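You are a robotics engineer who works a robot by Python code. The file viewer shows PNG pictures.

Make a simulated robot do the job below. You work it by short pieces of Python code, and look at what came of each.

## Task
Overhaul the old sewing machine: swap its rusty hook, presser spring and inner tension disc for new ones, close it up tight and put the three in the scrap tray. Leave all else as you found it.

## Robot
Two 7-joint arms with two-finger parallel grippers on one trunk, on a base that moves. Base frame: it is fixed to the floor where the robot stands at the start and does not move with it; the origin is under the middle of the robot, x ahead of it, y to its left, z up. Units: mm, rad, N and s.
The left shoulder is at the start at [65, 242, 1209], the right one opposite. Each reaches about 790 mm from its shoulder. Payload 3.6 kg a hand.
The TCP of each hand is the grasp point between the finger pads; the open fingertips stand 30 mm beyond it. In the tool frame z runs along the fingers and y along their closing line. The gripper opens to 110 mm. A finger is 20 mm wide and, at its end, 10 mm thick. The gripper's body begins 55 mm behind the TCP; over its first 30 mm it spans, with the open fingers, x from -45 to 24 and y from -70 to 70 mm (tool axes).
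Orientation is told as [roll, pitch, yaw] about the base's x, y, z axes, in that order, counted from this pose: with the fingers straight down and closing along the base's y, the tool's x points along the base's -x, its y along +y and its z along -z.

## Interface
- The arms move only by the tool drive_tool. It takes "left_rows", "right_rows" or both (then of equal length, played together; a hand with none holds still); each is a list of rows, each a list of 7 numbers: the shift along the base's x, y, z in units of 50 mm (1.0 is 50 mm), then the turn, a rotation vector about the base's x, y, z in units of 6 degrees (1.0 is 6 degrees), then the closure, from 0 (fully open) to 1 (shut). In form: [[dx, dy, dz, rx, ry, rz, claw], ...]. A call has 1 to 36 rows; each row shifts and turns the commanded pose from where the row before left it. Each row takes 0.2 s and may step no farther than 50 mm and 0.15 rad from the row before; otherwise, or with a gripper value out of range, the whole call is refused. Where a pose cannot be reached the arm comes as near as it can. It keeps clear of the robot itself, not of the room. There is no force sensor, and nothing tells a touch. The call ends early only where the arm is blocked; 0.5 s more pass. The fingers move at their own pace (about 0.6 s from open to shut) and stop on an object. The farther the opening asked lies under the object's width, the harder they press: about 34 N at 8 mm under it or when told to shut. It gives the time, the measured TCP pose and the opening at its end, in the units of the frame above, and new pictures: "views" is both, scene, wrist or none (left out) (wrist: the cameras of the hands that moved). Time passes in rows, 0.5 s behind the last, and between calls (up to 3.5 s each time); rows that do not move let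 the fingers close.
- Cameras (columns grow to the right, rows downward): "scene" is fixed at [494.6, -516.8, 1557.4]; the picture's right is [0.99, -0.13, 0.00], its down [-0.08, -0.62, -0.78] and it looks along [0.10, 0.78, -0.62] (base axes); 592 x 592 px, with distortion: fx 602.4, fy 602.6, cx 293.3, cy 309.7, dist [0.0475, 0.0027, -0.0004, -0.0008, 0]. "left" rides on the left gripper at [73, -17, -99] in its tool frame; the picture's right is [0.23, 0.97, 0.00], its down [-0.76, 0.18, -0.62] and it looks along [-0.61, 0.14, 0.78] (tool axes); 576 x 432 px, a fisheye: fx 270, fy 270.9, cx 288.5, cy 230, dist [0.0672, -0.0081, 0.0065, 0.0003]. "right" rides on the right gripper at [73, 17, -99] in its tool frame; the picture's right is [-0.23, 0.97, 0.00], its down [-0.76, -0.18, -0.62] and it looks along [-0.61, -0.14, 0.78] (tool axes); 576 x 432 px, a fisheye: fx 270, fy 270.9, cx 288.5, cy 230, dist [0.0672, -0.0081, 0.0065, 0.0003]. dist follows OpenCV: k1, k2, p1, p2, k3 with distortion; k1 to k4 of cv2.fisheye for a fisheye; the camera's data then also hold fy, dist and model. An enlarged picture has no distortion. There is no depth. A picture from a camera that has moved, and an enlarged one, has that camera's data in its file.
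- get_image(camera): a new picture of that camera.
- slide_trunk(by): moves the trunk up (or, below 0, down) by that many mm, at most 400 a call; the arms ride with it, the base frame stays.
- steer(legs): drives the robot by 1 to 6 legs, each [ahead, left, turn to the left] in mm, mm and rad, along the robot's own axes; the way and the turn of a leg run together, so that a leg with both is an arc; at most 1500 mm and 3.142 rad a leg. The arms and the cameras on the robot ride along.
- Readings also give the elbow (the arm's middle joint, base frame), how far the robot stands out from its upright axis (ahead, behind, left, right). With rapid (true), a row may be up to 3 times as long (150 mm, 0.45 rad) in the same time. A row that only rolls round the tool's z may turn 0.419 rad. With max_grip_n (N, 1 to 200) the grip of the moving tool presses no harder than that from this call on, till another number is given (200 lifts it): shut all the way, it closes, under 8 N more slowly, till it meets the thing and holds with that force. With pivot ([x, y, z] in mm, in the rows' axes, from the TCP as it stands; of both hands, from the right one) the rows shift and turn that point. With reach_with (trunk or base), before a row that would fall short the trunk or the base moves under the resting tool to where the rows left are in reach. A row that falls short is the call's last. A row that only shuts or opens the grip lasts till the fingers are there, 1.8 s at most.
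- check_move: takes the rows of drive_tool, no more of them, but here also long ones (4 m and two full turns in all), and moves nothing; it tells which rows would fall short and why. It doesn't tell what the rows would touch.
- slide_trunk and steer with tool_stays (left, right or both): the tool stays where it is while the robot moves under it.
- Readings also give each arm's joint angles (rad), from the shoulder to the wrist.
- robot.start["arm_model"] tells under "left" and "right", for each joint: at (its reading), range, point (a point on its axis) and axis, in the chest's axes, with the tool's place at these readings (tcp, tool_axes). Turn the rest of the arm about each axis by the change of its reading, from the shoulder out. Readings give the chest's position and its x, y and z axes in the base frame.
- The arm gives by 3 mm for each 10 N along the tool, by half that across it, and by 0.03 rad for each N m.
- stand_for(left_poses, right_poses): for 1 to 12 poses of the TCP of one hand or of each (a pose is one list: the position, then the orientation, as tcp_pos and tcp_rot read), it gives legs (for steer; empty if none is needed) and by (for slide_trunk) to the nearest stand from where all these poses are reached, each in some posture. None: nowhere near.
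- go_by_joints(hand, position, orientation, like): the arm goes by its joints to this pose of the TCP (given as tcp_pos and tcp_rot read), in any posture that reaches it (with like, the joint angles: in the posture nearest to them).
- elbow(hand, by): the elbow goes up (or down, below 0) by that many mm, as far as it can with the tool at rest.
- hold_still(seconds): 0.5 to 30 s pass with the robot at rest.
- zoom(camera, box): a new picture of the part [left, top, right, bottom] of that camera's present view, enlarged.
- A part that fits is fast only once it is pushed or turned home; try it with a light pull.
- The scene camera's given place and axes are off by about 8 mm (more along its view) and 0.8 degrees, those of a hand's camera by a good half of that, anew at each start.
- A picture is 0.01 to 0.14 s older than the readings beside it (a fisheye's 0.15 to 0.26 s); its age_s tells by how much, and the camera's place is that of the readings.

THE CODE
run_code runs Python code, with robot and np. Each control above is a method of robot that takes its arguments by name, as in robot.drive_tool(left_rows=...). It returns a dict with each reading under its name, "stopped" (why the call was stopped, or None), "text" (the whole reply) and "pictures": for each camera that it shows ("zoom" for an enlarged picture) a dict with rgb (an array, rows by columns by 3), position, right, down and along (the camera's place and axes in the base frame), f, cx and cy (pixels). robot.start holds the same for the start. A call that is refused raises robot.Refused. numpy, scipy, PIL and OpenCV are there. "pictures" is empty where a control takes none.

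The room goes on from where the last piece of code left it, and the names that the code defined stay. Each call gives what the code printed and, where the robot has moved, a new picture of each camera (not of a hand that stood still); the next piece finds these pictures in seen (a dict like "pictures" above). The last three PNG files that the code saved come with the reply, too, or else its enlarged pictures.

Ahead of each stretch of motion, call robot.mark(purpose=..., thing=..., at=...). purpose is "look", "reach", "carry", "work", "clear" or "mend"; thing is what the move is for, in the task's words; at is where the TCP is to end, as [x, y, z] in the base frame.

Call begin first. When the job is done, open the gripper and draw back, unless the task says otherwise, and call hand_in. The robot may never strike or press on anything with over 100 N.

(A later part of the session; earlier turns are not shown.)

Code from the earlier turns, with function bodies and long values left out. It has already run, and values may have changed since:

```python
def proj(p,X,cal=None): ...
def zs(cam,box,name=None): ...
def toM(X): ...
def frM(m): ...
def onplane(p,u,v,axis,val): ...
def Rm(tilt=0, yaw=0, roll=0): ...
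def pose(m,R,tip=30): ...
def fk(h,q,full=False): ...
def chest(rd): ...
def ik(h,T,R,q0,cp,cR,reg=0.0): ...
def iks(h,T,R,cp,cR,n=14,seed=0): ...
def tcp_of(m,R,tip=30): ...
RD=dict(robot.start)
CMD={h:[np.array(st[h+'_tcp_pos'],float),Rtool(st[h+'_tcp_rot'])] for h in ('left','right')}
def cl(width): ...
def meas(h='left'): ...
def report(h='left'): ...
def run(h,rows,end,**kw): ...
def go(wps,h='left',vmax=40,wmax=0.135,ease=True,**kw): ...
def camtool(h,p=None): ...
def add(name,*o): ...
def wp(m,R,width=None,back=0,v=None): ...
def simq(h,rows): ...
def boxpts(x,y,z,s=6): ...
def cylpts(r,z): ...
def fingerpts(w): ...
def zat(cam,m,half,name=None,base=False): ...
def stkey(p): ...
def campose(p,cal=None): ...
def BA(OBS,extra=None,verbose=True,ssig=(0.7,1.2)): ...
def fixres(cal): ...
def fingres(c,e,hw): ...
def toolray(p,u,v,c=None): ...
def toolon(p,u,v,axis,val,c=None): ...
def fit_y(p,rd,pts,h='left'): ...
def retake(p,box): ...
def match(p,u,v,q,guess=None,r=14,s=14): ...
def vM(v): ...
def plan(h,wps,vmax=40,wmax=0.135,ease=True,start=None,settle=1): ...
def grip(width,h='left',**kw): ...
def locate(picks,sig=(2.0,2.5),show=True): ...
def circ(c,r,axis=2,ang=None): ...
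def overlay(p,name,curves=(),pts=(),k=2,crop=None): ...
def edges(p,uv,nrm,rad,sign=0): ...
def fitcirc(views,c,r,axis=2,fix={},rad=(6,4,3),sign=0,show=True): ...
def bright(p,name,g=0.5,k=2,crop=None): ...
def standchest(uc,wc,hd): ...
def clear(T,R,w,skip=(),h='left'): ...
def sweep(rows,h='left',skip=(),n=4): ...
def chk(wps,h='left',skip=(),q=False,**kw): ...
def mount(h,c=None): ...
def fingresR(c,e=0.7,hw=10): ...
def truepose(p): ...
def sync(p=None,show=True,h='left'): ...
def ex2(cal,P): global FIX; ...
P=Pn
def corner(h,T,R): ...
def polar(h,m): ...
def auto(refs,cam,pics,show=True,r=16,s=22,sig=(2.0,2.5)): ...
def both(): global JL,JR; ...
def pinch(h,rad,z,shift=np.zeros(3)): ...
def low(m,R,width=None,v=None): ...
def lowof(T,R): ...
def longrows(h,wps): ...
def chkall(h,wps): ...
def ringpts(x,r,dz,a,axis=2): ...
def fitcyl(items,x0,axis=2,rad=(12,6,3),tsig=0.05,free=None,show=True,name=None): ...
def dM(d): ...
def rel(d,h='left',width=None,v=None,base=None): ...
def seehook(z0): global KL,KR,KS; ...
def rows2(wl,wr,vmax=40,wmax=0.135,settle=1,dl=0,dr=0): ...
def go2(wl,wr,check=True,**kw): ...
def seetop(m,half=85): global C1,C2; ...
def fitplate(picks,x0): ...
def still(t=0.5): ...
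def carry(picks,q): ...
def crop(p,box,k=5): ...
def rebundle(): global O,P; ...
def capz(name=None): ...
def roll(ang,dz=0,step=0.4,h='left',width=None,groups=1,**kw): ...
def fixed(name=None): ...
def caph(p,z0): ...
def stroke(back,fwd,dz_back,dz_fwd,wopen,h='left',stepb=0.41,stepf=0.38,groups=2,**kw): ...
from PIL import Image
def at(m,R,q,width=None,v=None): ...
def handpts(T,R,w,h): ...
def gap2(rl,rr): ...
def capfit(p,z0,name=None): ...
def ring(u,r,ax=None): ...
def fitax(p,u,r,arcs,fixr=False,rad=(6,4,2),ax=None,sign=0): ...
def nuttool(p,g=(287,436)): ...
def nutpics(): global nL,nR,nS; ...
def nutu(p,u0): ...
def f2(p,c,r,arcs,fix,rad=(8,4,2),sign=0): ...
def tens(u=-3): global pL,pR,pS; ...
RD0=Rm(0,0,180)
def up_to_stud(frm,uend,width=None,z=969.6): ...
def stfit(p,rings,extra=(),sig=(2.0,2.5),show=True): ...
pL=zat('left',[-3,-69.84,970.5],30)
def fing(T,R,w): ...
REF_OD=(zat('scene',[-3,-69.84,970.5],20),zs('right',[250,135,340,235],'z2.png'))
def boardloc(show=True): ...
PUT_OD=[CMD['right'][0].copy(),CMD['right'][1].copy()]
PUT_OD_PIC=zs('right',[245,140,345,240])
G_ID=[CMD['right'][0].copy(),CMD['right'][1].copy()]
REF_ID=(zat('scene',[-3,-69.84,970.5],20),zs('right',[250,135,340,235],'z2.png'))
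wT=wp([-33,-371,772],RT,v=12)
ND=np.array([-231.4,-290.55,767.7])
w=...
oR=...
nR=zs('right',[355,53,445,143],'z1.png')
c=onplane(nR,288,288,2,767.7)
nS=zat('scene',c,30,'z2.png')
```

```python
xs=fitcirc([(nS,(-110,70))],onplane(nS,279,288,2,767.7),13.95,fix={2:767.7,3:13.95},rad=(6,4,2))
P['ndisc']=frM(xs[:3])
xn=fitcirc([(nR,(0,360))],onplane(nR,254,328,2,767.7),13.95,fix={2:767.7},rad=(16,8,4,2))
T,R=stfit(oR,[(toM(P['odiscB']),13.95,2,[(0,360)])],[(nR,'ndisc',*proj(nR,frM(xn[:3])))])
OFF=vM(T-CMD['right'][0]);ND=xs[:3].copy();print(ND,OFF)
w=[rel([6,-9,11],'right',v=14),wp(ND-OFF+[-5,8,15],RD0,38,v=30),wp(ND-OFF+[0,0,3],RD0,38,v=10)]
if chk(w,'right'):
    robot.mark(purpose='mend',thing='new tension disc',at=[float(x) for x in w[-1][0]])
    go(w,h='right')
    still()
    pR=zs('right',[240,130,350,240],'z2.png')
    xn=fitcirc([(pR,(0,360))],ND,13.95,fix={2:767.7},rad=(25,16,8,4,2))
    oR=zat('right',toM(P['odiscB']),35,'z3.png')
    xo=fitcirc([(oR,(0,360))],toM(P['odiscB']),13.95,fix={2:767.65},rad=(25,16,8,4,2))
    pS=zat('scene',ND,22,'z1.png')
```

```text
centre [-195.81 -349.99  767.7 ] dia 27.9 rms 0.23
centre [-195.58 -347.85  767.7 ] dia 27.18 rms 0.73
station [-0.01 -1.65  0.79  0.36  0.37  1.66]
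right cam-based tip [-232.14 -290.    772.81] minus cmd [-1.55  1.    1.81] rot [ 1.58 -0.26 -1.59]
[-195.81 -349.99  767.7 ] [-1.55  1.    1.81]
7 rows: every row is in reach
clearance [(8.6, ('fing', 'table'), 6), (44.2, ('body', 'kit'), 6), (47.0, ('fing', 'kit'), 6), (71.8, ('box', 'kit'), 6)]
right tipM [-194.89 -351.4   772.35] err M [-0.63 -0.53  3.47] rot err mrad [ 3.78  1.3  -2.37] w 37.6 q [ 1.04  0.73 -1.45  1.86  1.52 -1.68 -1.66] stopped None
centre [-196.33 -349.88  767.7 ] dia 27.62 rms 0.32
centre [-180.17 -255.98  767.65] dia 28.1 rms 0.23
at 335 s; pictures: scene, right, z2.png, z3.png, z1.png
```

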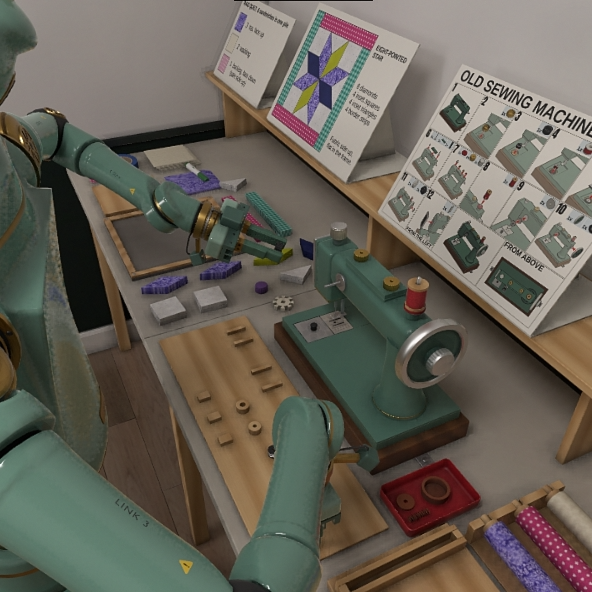

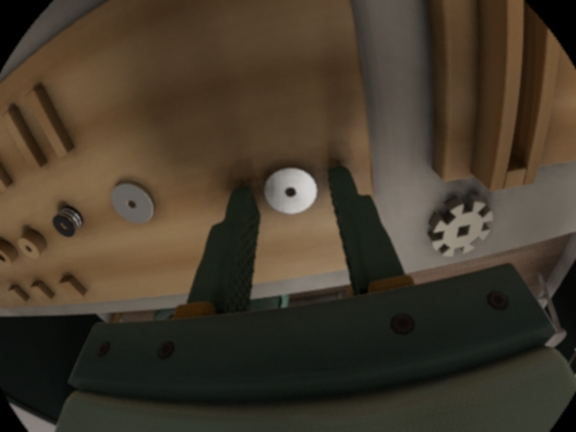

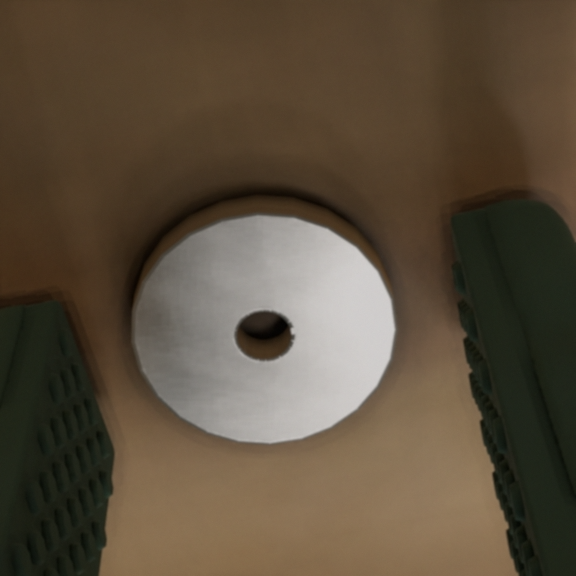

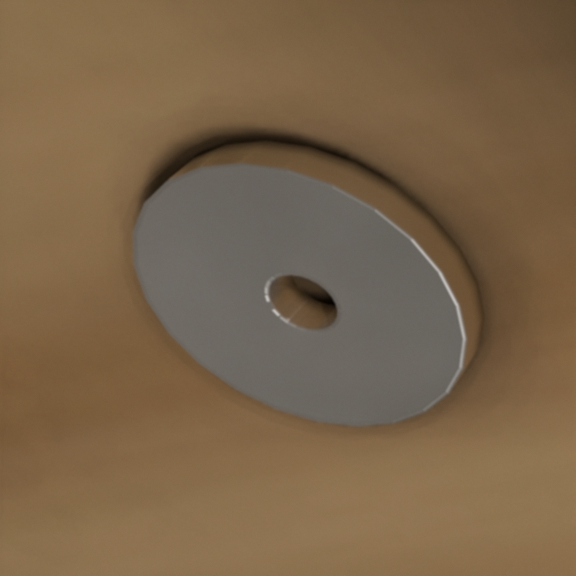

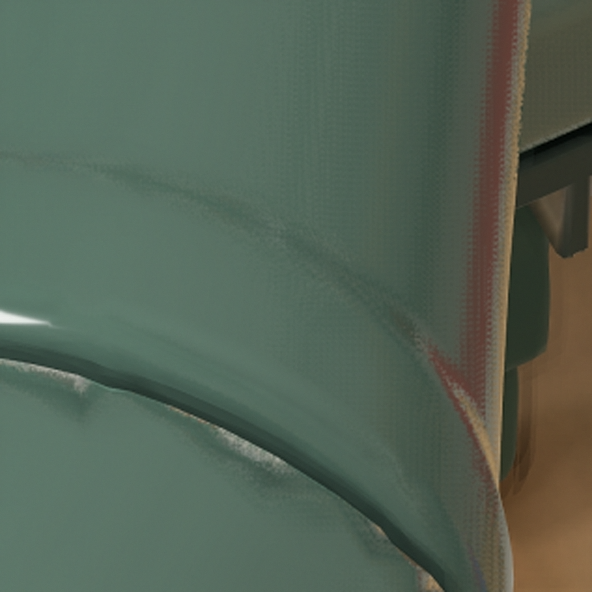

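```python
sR=zat('right',toM(P['tspring']),25);xs=fitcirc([(sR,(0,360))],toM(P['tspring']),9.2,fix={2:775.6},rad=(25,16,8,4,2))
h2=zat('right',toM(P['holder2']),25);xh=fitcirc([(h2,(0,360))],[-184.5,-139.7,775.5],10.9,fix={2:775.5},rad=(25,10,4,2))
ex=[(oR,'odiscB',*proj(oR,frM(xo[:3]))),(sR,'tspring',*proj(sR,frM(xs[:3]))),(h2,'holder2',*proj(h2,frM(xh[:3]))),(pR,'ndisc',*proj(pR,frM(xn[:3])))]
T,R=locate(ex)
T2,R2=stfit(pR,[(ND,13.95,2,[(0,360)])],ex)
print('disc top in tool',(P['ndisc']-T)@R,(P['ndisc']-T2)@R2)
# the same measure on the picture of the outer disc just after it was laid down
q=PUT_OD_PIC;print(q['_k'] if '_k' in q else None)
xq=fitcirc([(q,(0,360))],toM(P['odiscB']),13.95,fix={2:767.65},rad=(25,16,8,4,2));Tq,Rq=stfit(q,[(toM(P['odiscB']),13.95,2,[(0,360)])]);print((P['odiscB']-Tq)@Rq)
```

```text
centre [-176.93 -197.57  775.6 ] dia 18.43 rms 0.26
centre [-184.92 -137.18  775.5 ] dia 22.14 rms 0.25
station [ 0.14 -0.62  1.47 -0.05 -0.91 -0.26] res [-0.6 -0.   1.4  0.6 -0.7 -0.4 -0.  -0.3]
right cam-based tip [-195.15 -351.03  770.49] minus cmd [-0.92 -0.15  1.6 ] rot [ 3.43 -1.16 -1.95]
station [-0.57 -0.77  0.08 -2.04  5.07  0.47]
right cam-based tip [-194.44 -351.33  771.63] minus cmd [-0.12 -0.31  2.75] rot [-1.1   1.95  1.21]
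disc top in tool [-0.67 -1.03 32.79] [-1.37 -1.35 33.93]
None
centre [-179.74 -256.14  767.65] dia 29.35 rms 0.71
station [ 0.89 -0.14  4.08  3.93  0.61  0.37]
right cam-based tip [-182.08 -257.26  761.47] minus cmd [11.94 93.79 -7.42] rot [-1.77 -8.08  4.44]
[ 2.24 -0.15 23.84]
at 335 s; pictures: 822_zoom.png, 824_zoom.png
```

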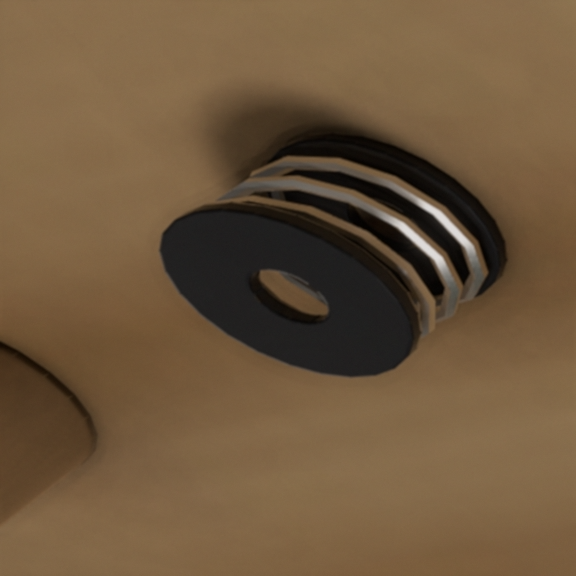

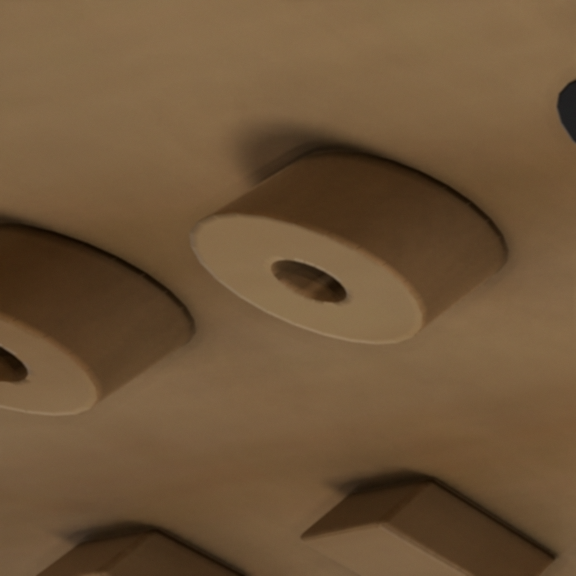

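```python
OFF=vM(T-CMD['right'][0])
w=[rel([-0.66,1.04,-6.3],'right',v=4)]
robot.mark(purpose='reach',thing='new tension disc',at=[float(x) for x in w[-1][0]])
go(w,h='right',ease=False)
grip(0,'right',max_grip_n=18)
a=zs('right',[250,135,340,235])
robot.mark(purpose='carry',thing='new tension disc',at=[float(x) for x in G_ID[0]])
go([rel([0,0,14],'right',v=8)],h='right',ease=False)
b=zs('right',[250,135,340,235])
Image.fromarray(np.hstack([a['rgb'],b['rgb']])).save('z1.png')
Image.fromarray(np.hstack([REF_OD[1]['rgb'],REF_ID[1]['rgb']])).save('z2.png')
```

```text
right tipM [-196.08 -350.    764.45] err M [-1.16 -0.11  1.87] rot err mrad [ 1.89  0.65 -0.37] w 37.6 q [ 1.03  0.72 -1.46  1.85  1.5  -1.67 -1.66] stopped None
right tipM [-196.1  -349.59  764.15] err M [-1.12  0.31  1.57] rot err mrad [ 1.24  2.54 -0.38] w 26.8 q [ 1.03  0.72 -1.46  1.85  1.5  -1.67 -1.66] stopped None
right tipM [-194.91 -349.98  779.55] err M [ 0.01 -0.08  2.97] rot err mrad [ 1.89  0.65 -0.37] w 26.8 q [ 1.06  0.73 -1.45  1.88  1.54 -1.7  -1.64] stopped None
at 337 s; pictures: scene, right, z1.png, z2.png
```

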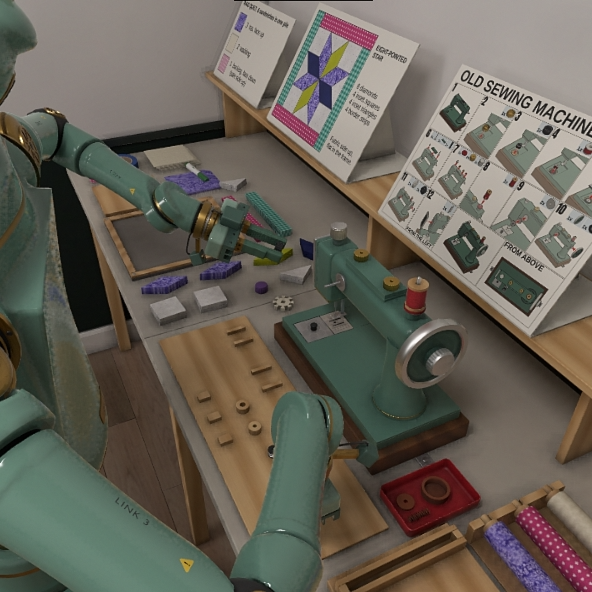

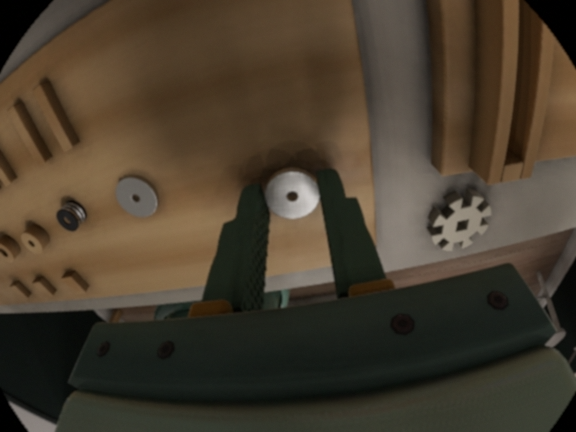

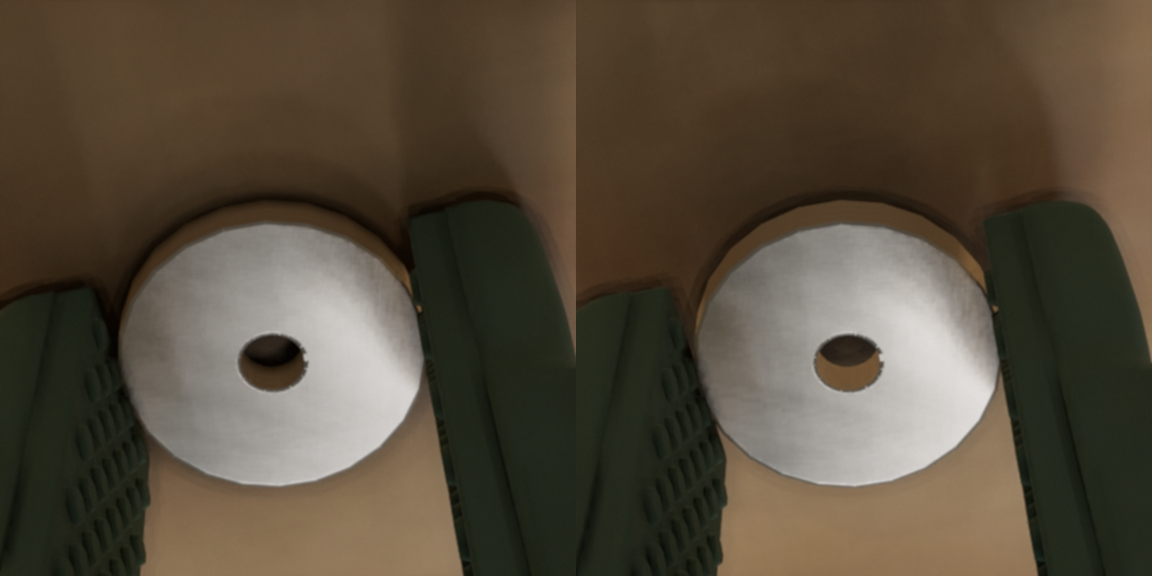

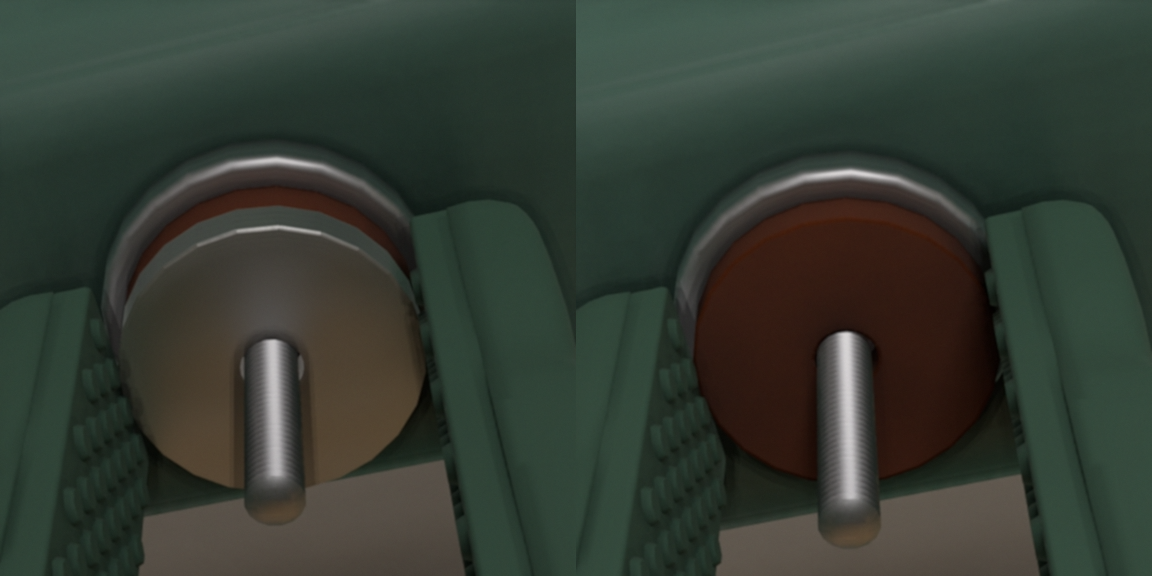

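```python
def to_stud(frm,base,du,dz=0.7,dw=0):
    T,R=base
    return [wp([-140,frm*0.55-55,858],Rm(34,0,180)),wp([-68,-90,952],Rm(77,0,180)),(T+dM([du-14,dw,dz]),R,None,25),(T+dM([du,dw,dz]),R,None,10)]
w=to_stud(-350,G_ID,-35,0.5,0.1)
ok=chk(w,'right',skip=('tension',));rows,_=plan('right',w);print(gap2([],rows))
if ok:
    go(w,h='right')
    still()
    tens(-20)
```

```text
16 rows: every row is in reach
clearance [(23.8, ('fing', 'table'), 1), (42.1, ('fing', 'arm'), 15), (47.1, ('fing', 'head'), 15), (56.9, ('fing', 'brass'), 15)]
[326. 301. 278. 256. 234. 208. 181. 154. 126.  98.  71.  56.  46.  46.  46.  46.]
right tipM [-26.89 -70.9  973.38] err M [-1.79 -0.59  3.85] rot err mrad [-2.16 -1.78 -2.37] w 26.8 q [ 1.14 -0.07 -1.79  1.55  0.03 -1.89 -0.81] stopped None
at 341 s; pictures: scene, right, z1.png, z2.png, z3.png
```

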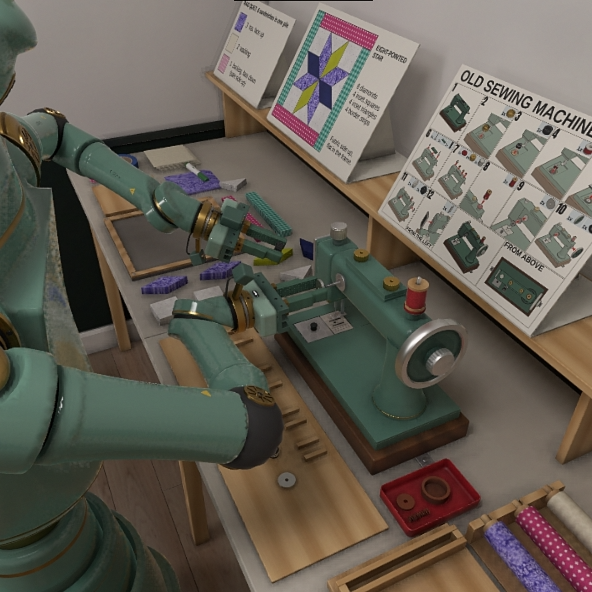

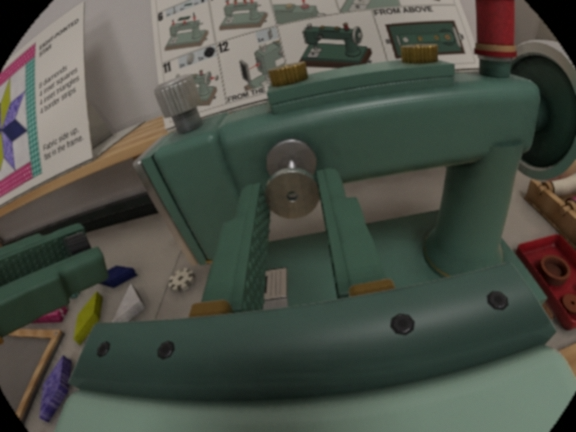

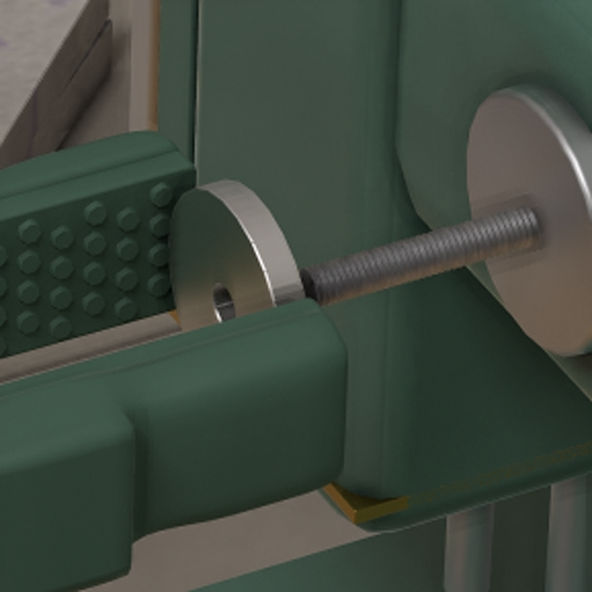

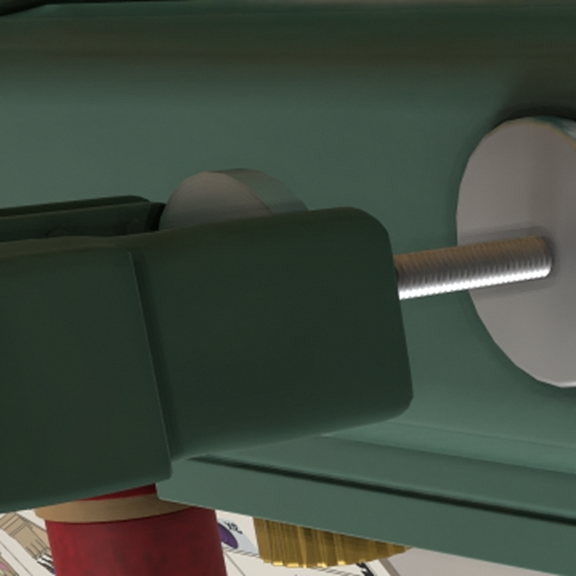

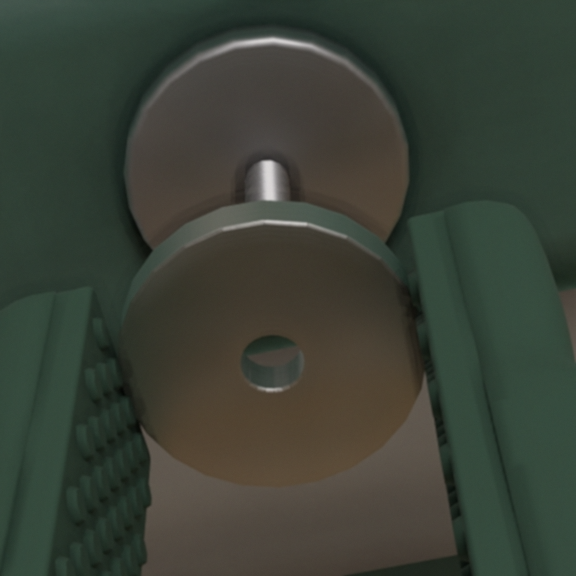

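```python
STUD=np.array([0,-69.84,970.42])
def stationR(pR,lm=True):
    xb=fitcirc([(pR,(-10,190))],onplane(pR,268,165,0,14.8),16.0,axis=0,fix={0:14.8},rad=(10,6,3))
    pA=zs('right',[150,255,300,325]);pB=zs('right',[490,215,576,335])
    pk=[(pR,frM([14.8,-69.84,970.4]),*proj(pR,frM(xb[:3])))]
    return xb,pk,pA,pB
xb,pk,pA,pB=stationR(pR)
T,R=locate(pk)
overlay(pR,'z3.png',[ring(14.8,16.05,STUD),ring(11,15.2,STUD),ring(11,2.5,STUD)],k=2)
xd=fitcirc([(pR,(0,360))],onplane(pR,272,362,0,-28.5),13.95,axis=0,fix={0:-28.5},rad=(10,6,3))
xh=fitcirc([(pR,(0,360))],onplane(pR,272,362,0,-28.5),3.2,axis=0,fix={0:-28.5},rad=(5,3))
c=onplane(pS,222,305,1,xd[1]);print(c)
xS=fitcirc([(pS,(-10,170))],c,13.93,axis=0,fix={1:xd[1],3:13.93},rad=(10,6,3))
xS2=fitcirc([(pS,(95,170))],xS[:3]+[4,0,0],13.93,axis=0,fix={1:xd[1],2:xS[2],3:13.93},rad=(6,3))
overlay(pS,'z1.png',[circ(xS[:3],13.93,0),circ(xS[:3],3.25,0),circ(xS2[:3],13.93,0),ring(-18,2.5,STUD),ring(11,2.5,STUD)],k=2)
overlay(pL,'z2.png',[circ(xS[:3],13.93,0),circ(xS2[:3],13.93,0),ring(-12,2.5,STUD),ring(11,2.5,STUD)],k=2)
```

```text
centre [ 14.8  -68.91 971.86] dia 32.71 rms 0.43
station [ 1.16  1.01  0.23 -0.28  0.3   0.08] res [0.1 0.1]
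right cam-based tip [-26.61 -70.1  973.2 ] minus cmd [-1.51  0.29  3.74] rot [-2.04  1.16 -5.  ]
centre [-28.5  -69.93 972.31] dia 27.93 rms 0.47
centre [-28.5  -69.98 972.55] dia 5.71 rms 0.3
[-29.23 -69.93 971.51]
centre [-29.01 -69.93 971.12] dia 27.86 rms 0.27
centre [-24.95 -69.93 971.12] dia 27.86 rms 0.04
at 341 s; pictures: z3.png, z1.png, z2.png
```

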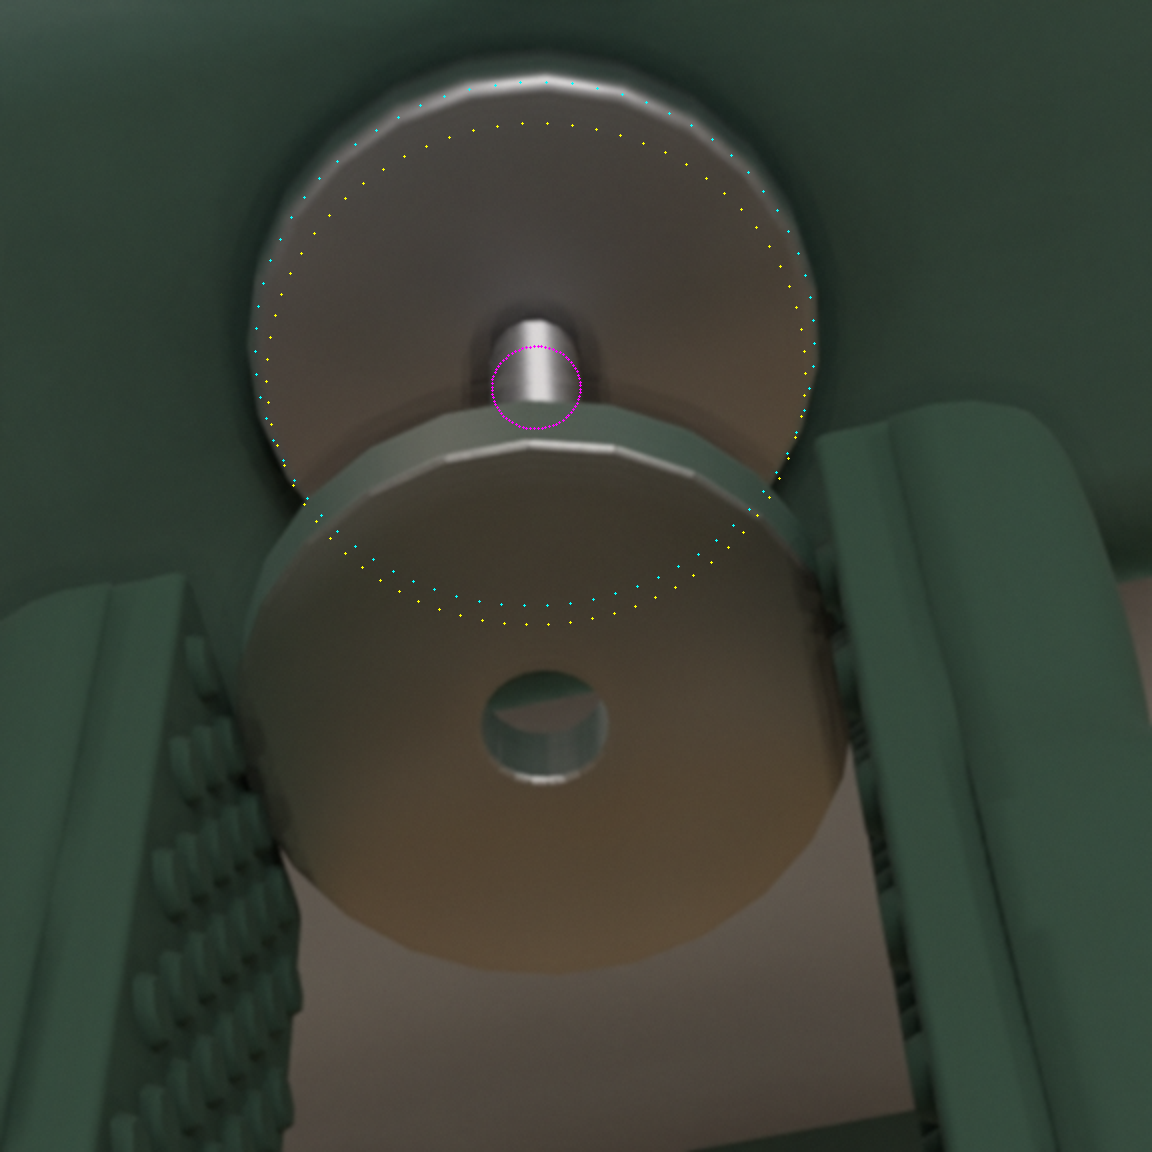

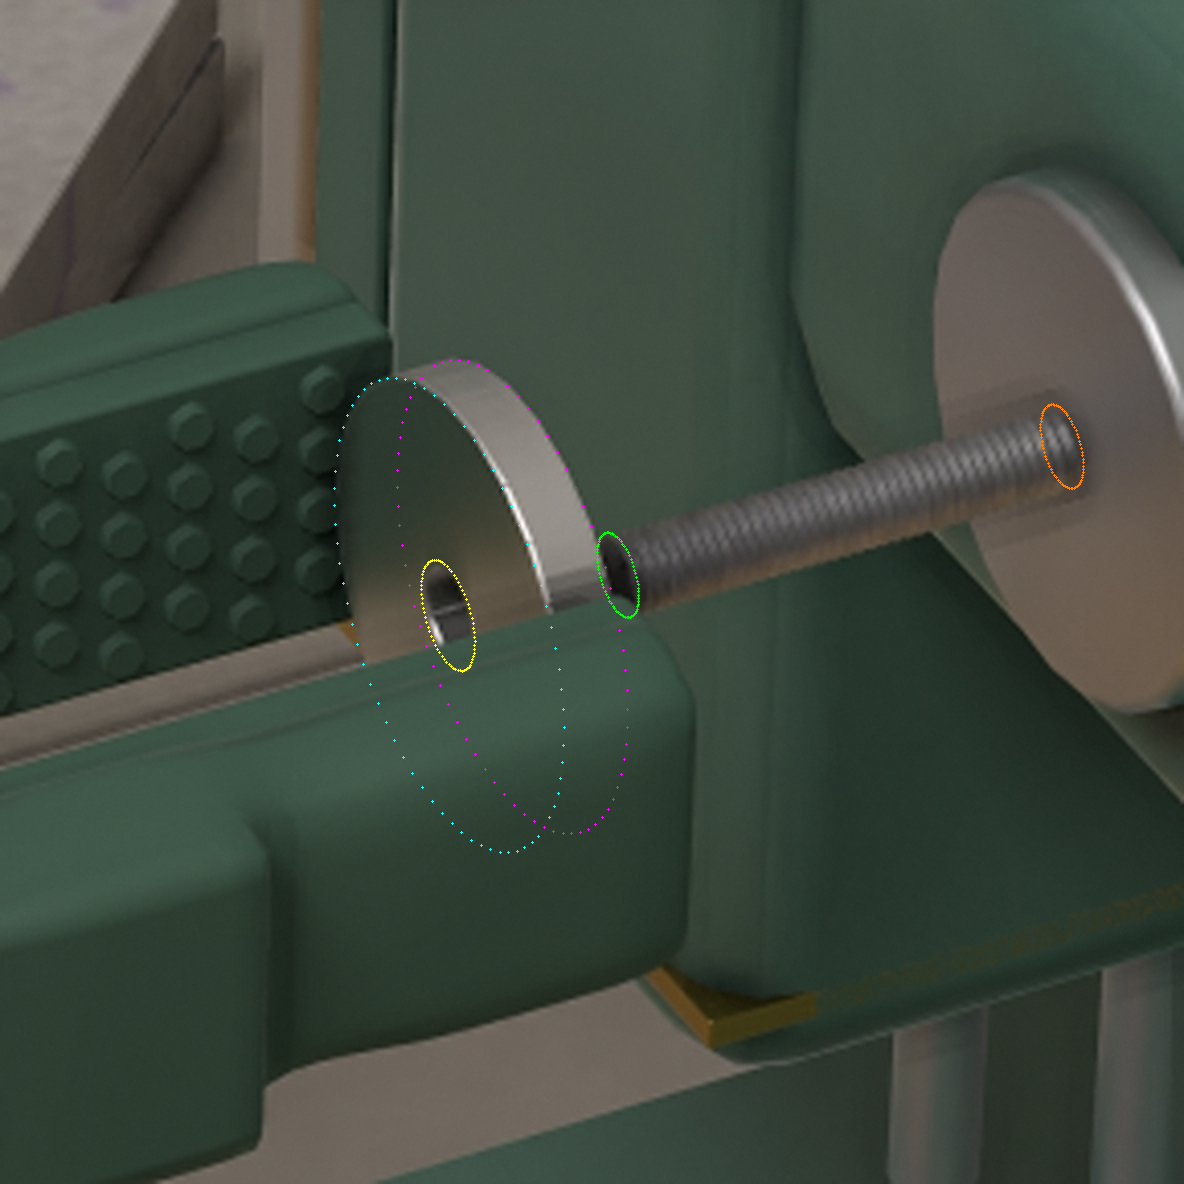

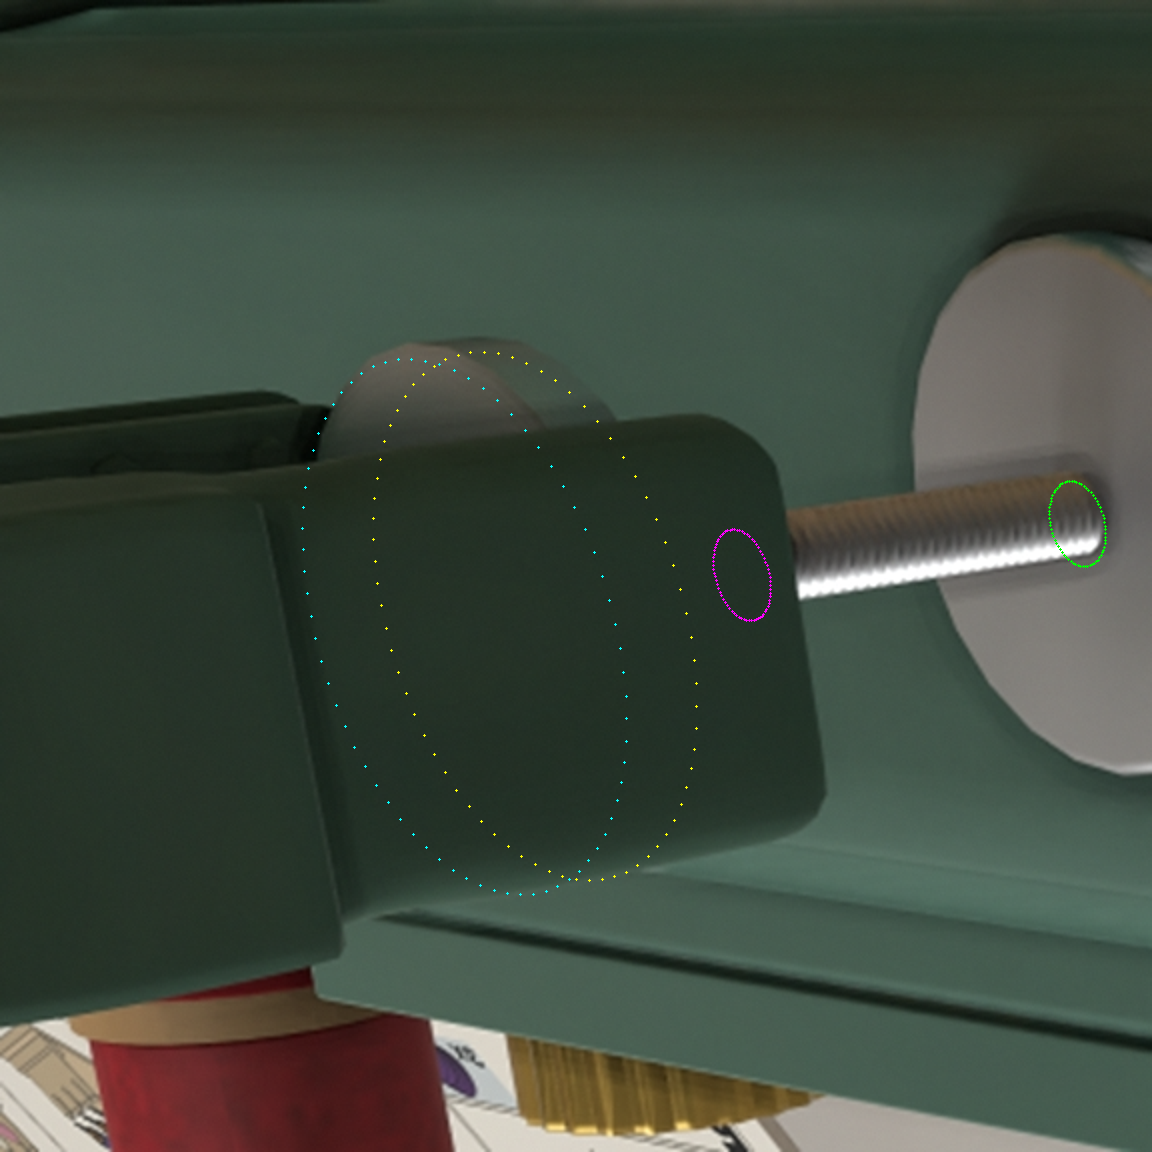

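```python
go([rel([3.5,0.05,-0.55],'right',v=3.5),rel([13,0.05,-0.55],'right',v=3.5)],h='right',ease=False)
tens(-12)
xS=fitcirc([(pS,(-10,170))],[-16,-69.9,970.5],13.93,axis=0,fix={1:-69.9,3:13.93},rad=(10,6,3))
```

```text
right tipM [-12.21 -70.31 970.55] err M [-0.11 -0.08  1.6 ] rot err mrad [-0.79 -0.08 -1.37] w 26.8 q [ 1.15 -0.08 -1.8   1.5   0.03 -1.84 -0.8 ] stopped None
centre [-15.97 -69.9  969.88] dia 27.86 rms 0.27
at 342 s; pictures: scene, right, z1.png, z2.png, z3.png
```

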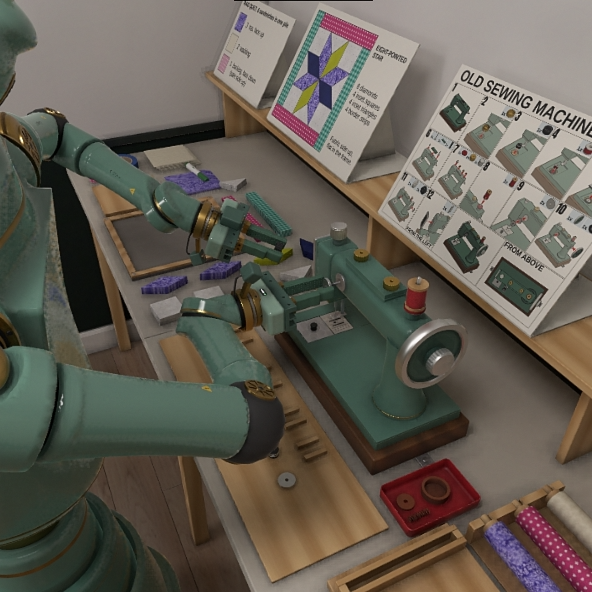

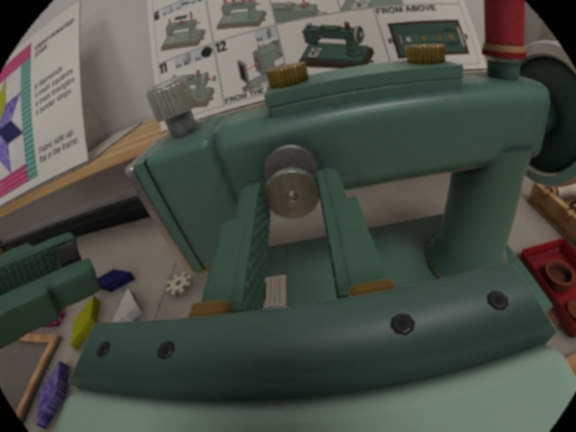

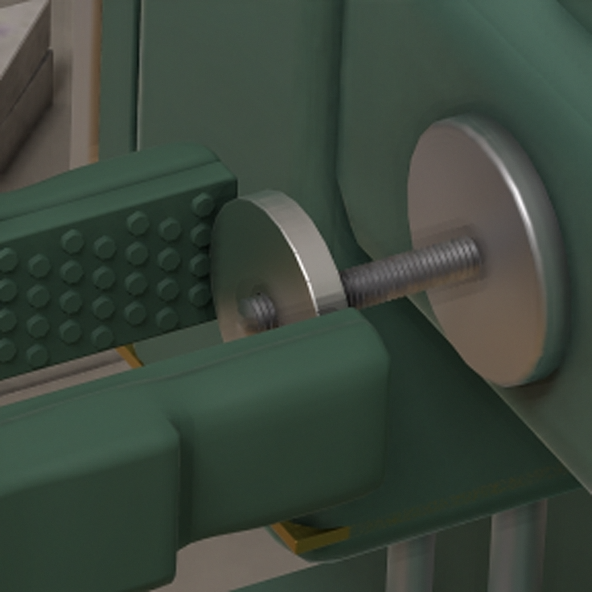

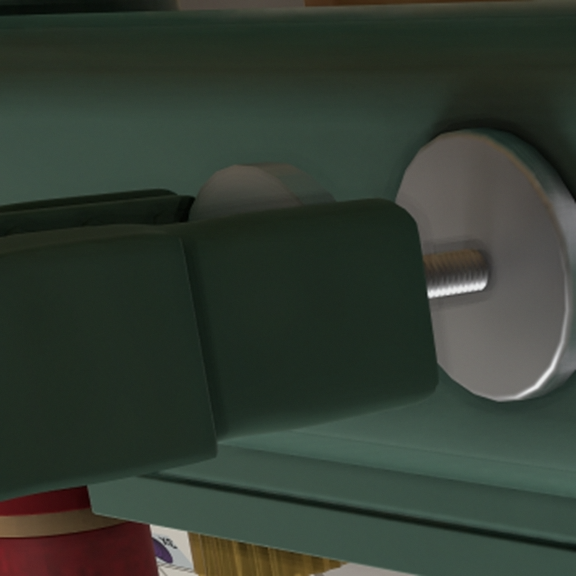

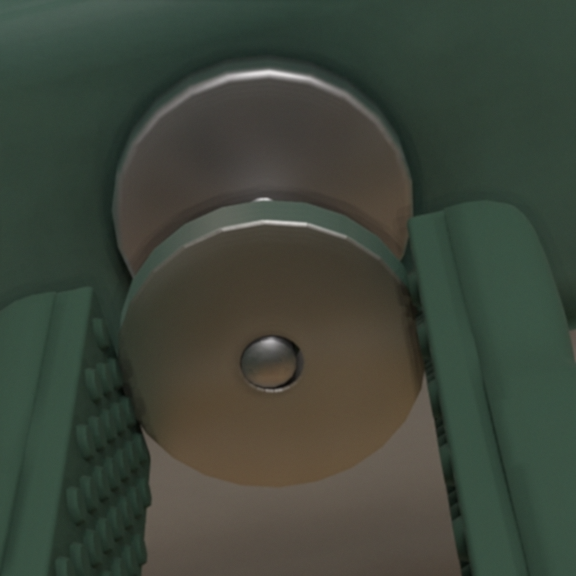

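```python
go([rel([18,0.25,0.1],'right',v=9),rel([23.6,0.25,0.1],'right',v=3)],h='right',ease=False)
G_ID2=[CMD['right'][0].copy(),CMD['right'][1].copy()]
robot.mark(purpose='clear',thing='new tension disc',at=[float(x) for x in CMD['right'][0]+dM([-40,0,0])])
grip(38,'right',max_grip_n=200)
tens(-3)
xS=fitcirc([(pS,(-10,150))],[7,-69.84,969.6],13.93,axis=0,fix={1:-69.84,3:13.93},rad=(8,5,3))
```

```text
right tipM [  9.73 -70.77 972.1 ] err M [-1.77 -0.79  3.1 ] rot err mrad [-2.69  0.76 -1.37] w 26.8 q [ 1.19 -0.1  -1.8   1.42  0.03 -1.76 -0.81] stopped None
right tipM [ 10.36 -70.87 973.77] err M [-1.14 -0.79  4.8 ] rot err mrad [-3.4   1.69 -4.37] w 37.9 q [ 1.19 -0.1  -1.8   1.42  0.03 -1.75 -0.81] stopped None
centre [  6.78 -69.84 969.53] dia 27.86 rms 0.22
at 344 s; pictures: scene, right, z1.png, z2.png, z3.png
```

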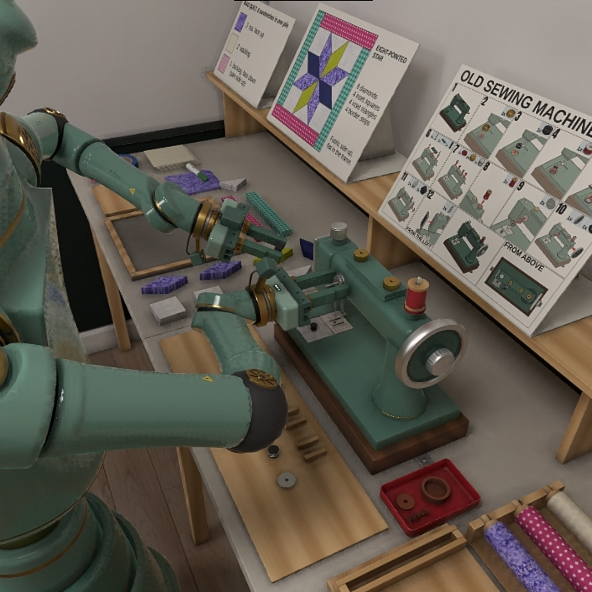

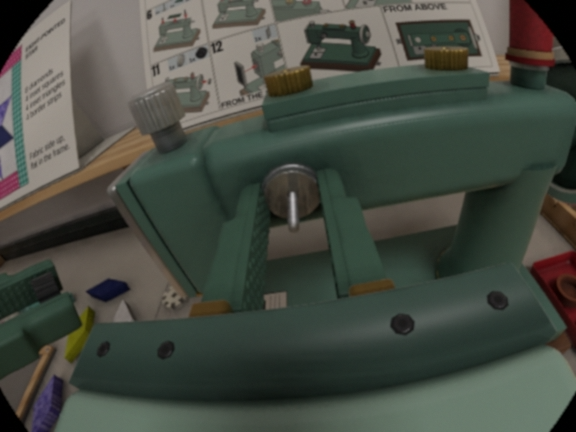

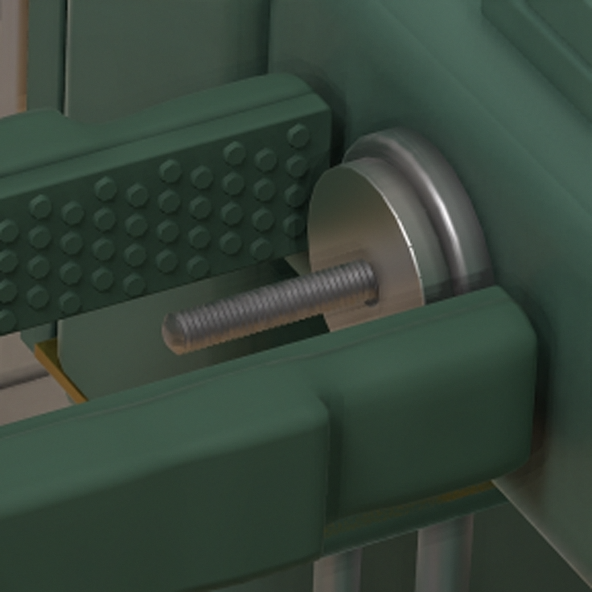

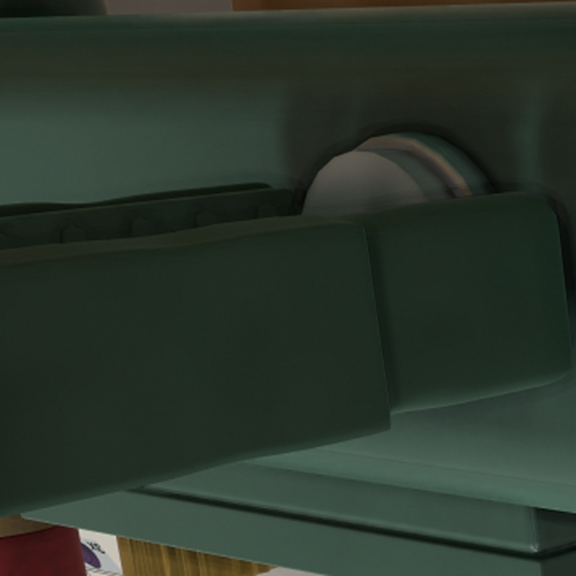

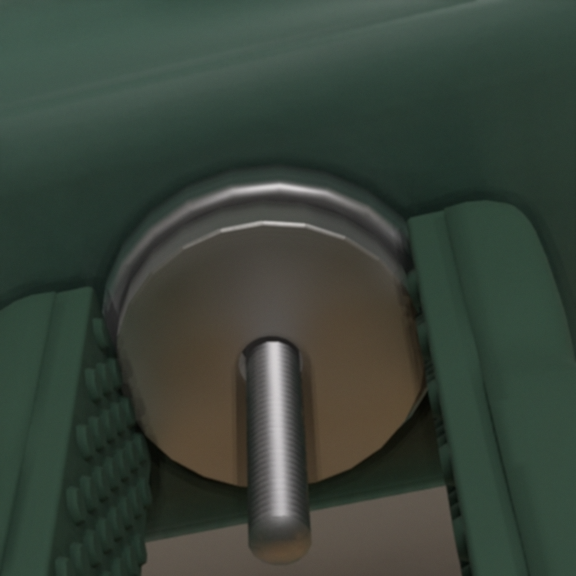

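```python
def down_to(T,R,frm,width=None,h=6):
    return [rel([-14,0,0],'right',v=14),rel([-40,0,0],'right',v=26),wp([-68,-98,950],Rm(76,0,180),width),wp([-139,frm*0.55-58,858],Rm(34,0,180),width),(T+[0,0,30],Rm(3,0,180),None),(T+[0,0,h],R,None,13)]
w=down_to(*PUT_OD,-258)
if chk(w,'right',skip=('tension',)):
    robot.mark(purpose='reach',thing='outer tension disc',at=[float(x) for x in PUT_OD[0]])
    go(w,h='right')
    still()
    pR=zs('right',[240,130,350,240],'z2.png')
    pT=zat('scene',[-3,-69.84,970.5],20,'z3.png')
    pS=zat('scene',toM(P['odiscB']),22,'z1.png')
```

```text
18 rows: every row is in reach
clearance [(7.9, ('fing', 'table'), 17), (12.1, ('fing', 'arm'), 1), (12.5, ('fing', 'head'), 1), (31.2, ('fing', 'brass'), 1)]
right tipM [-179.61 -257.45  770.25] err M [-1.7   0.55  2.05] rot err mrad [ 0.98 -2.84  3.63] w 37.9 q [ 0.98  0.45 -1.37  1.75  1.51 -1.88 -1.48] stopped None
at 349 s; pictures: scene, right, z2.png, z3.png, z1.png
```

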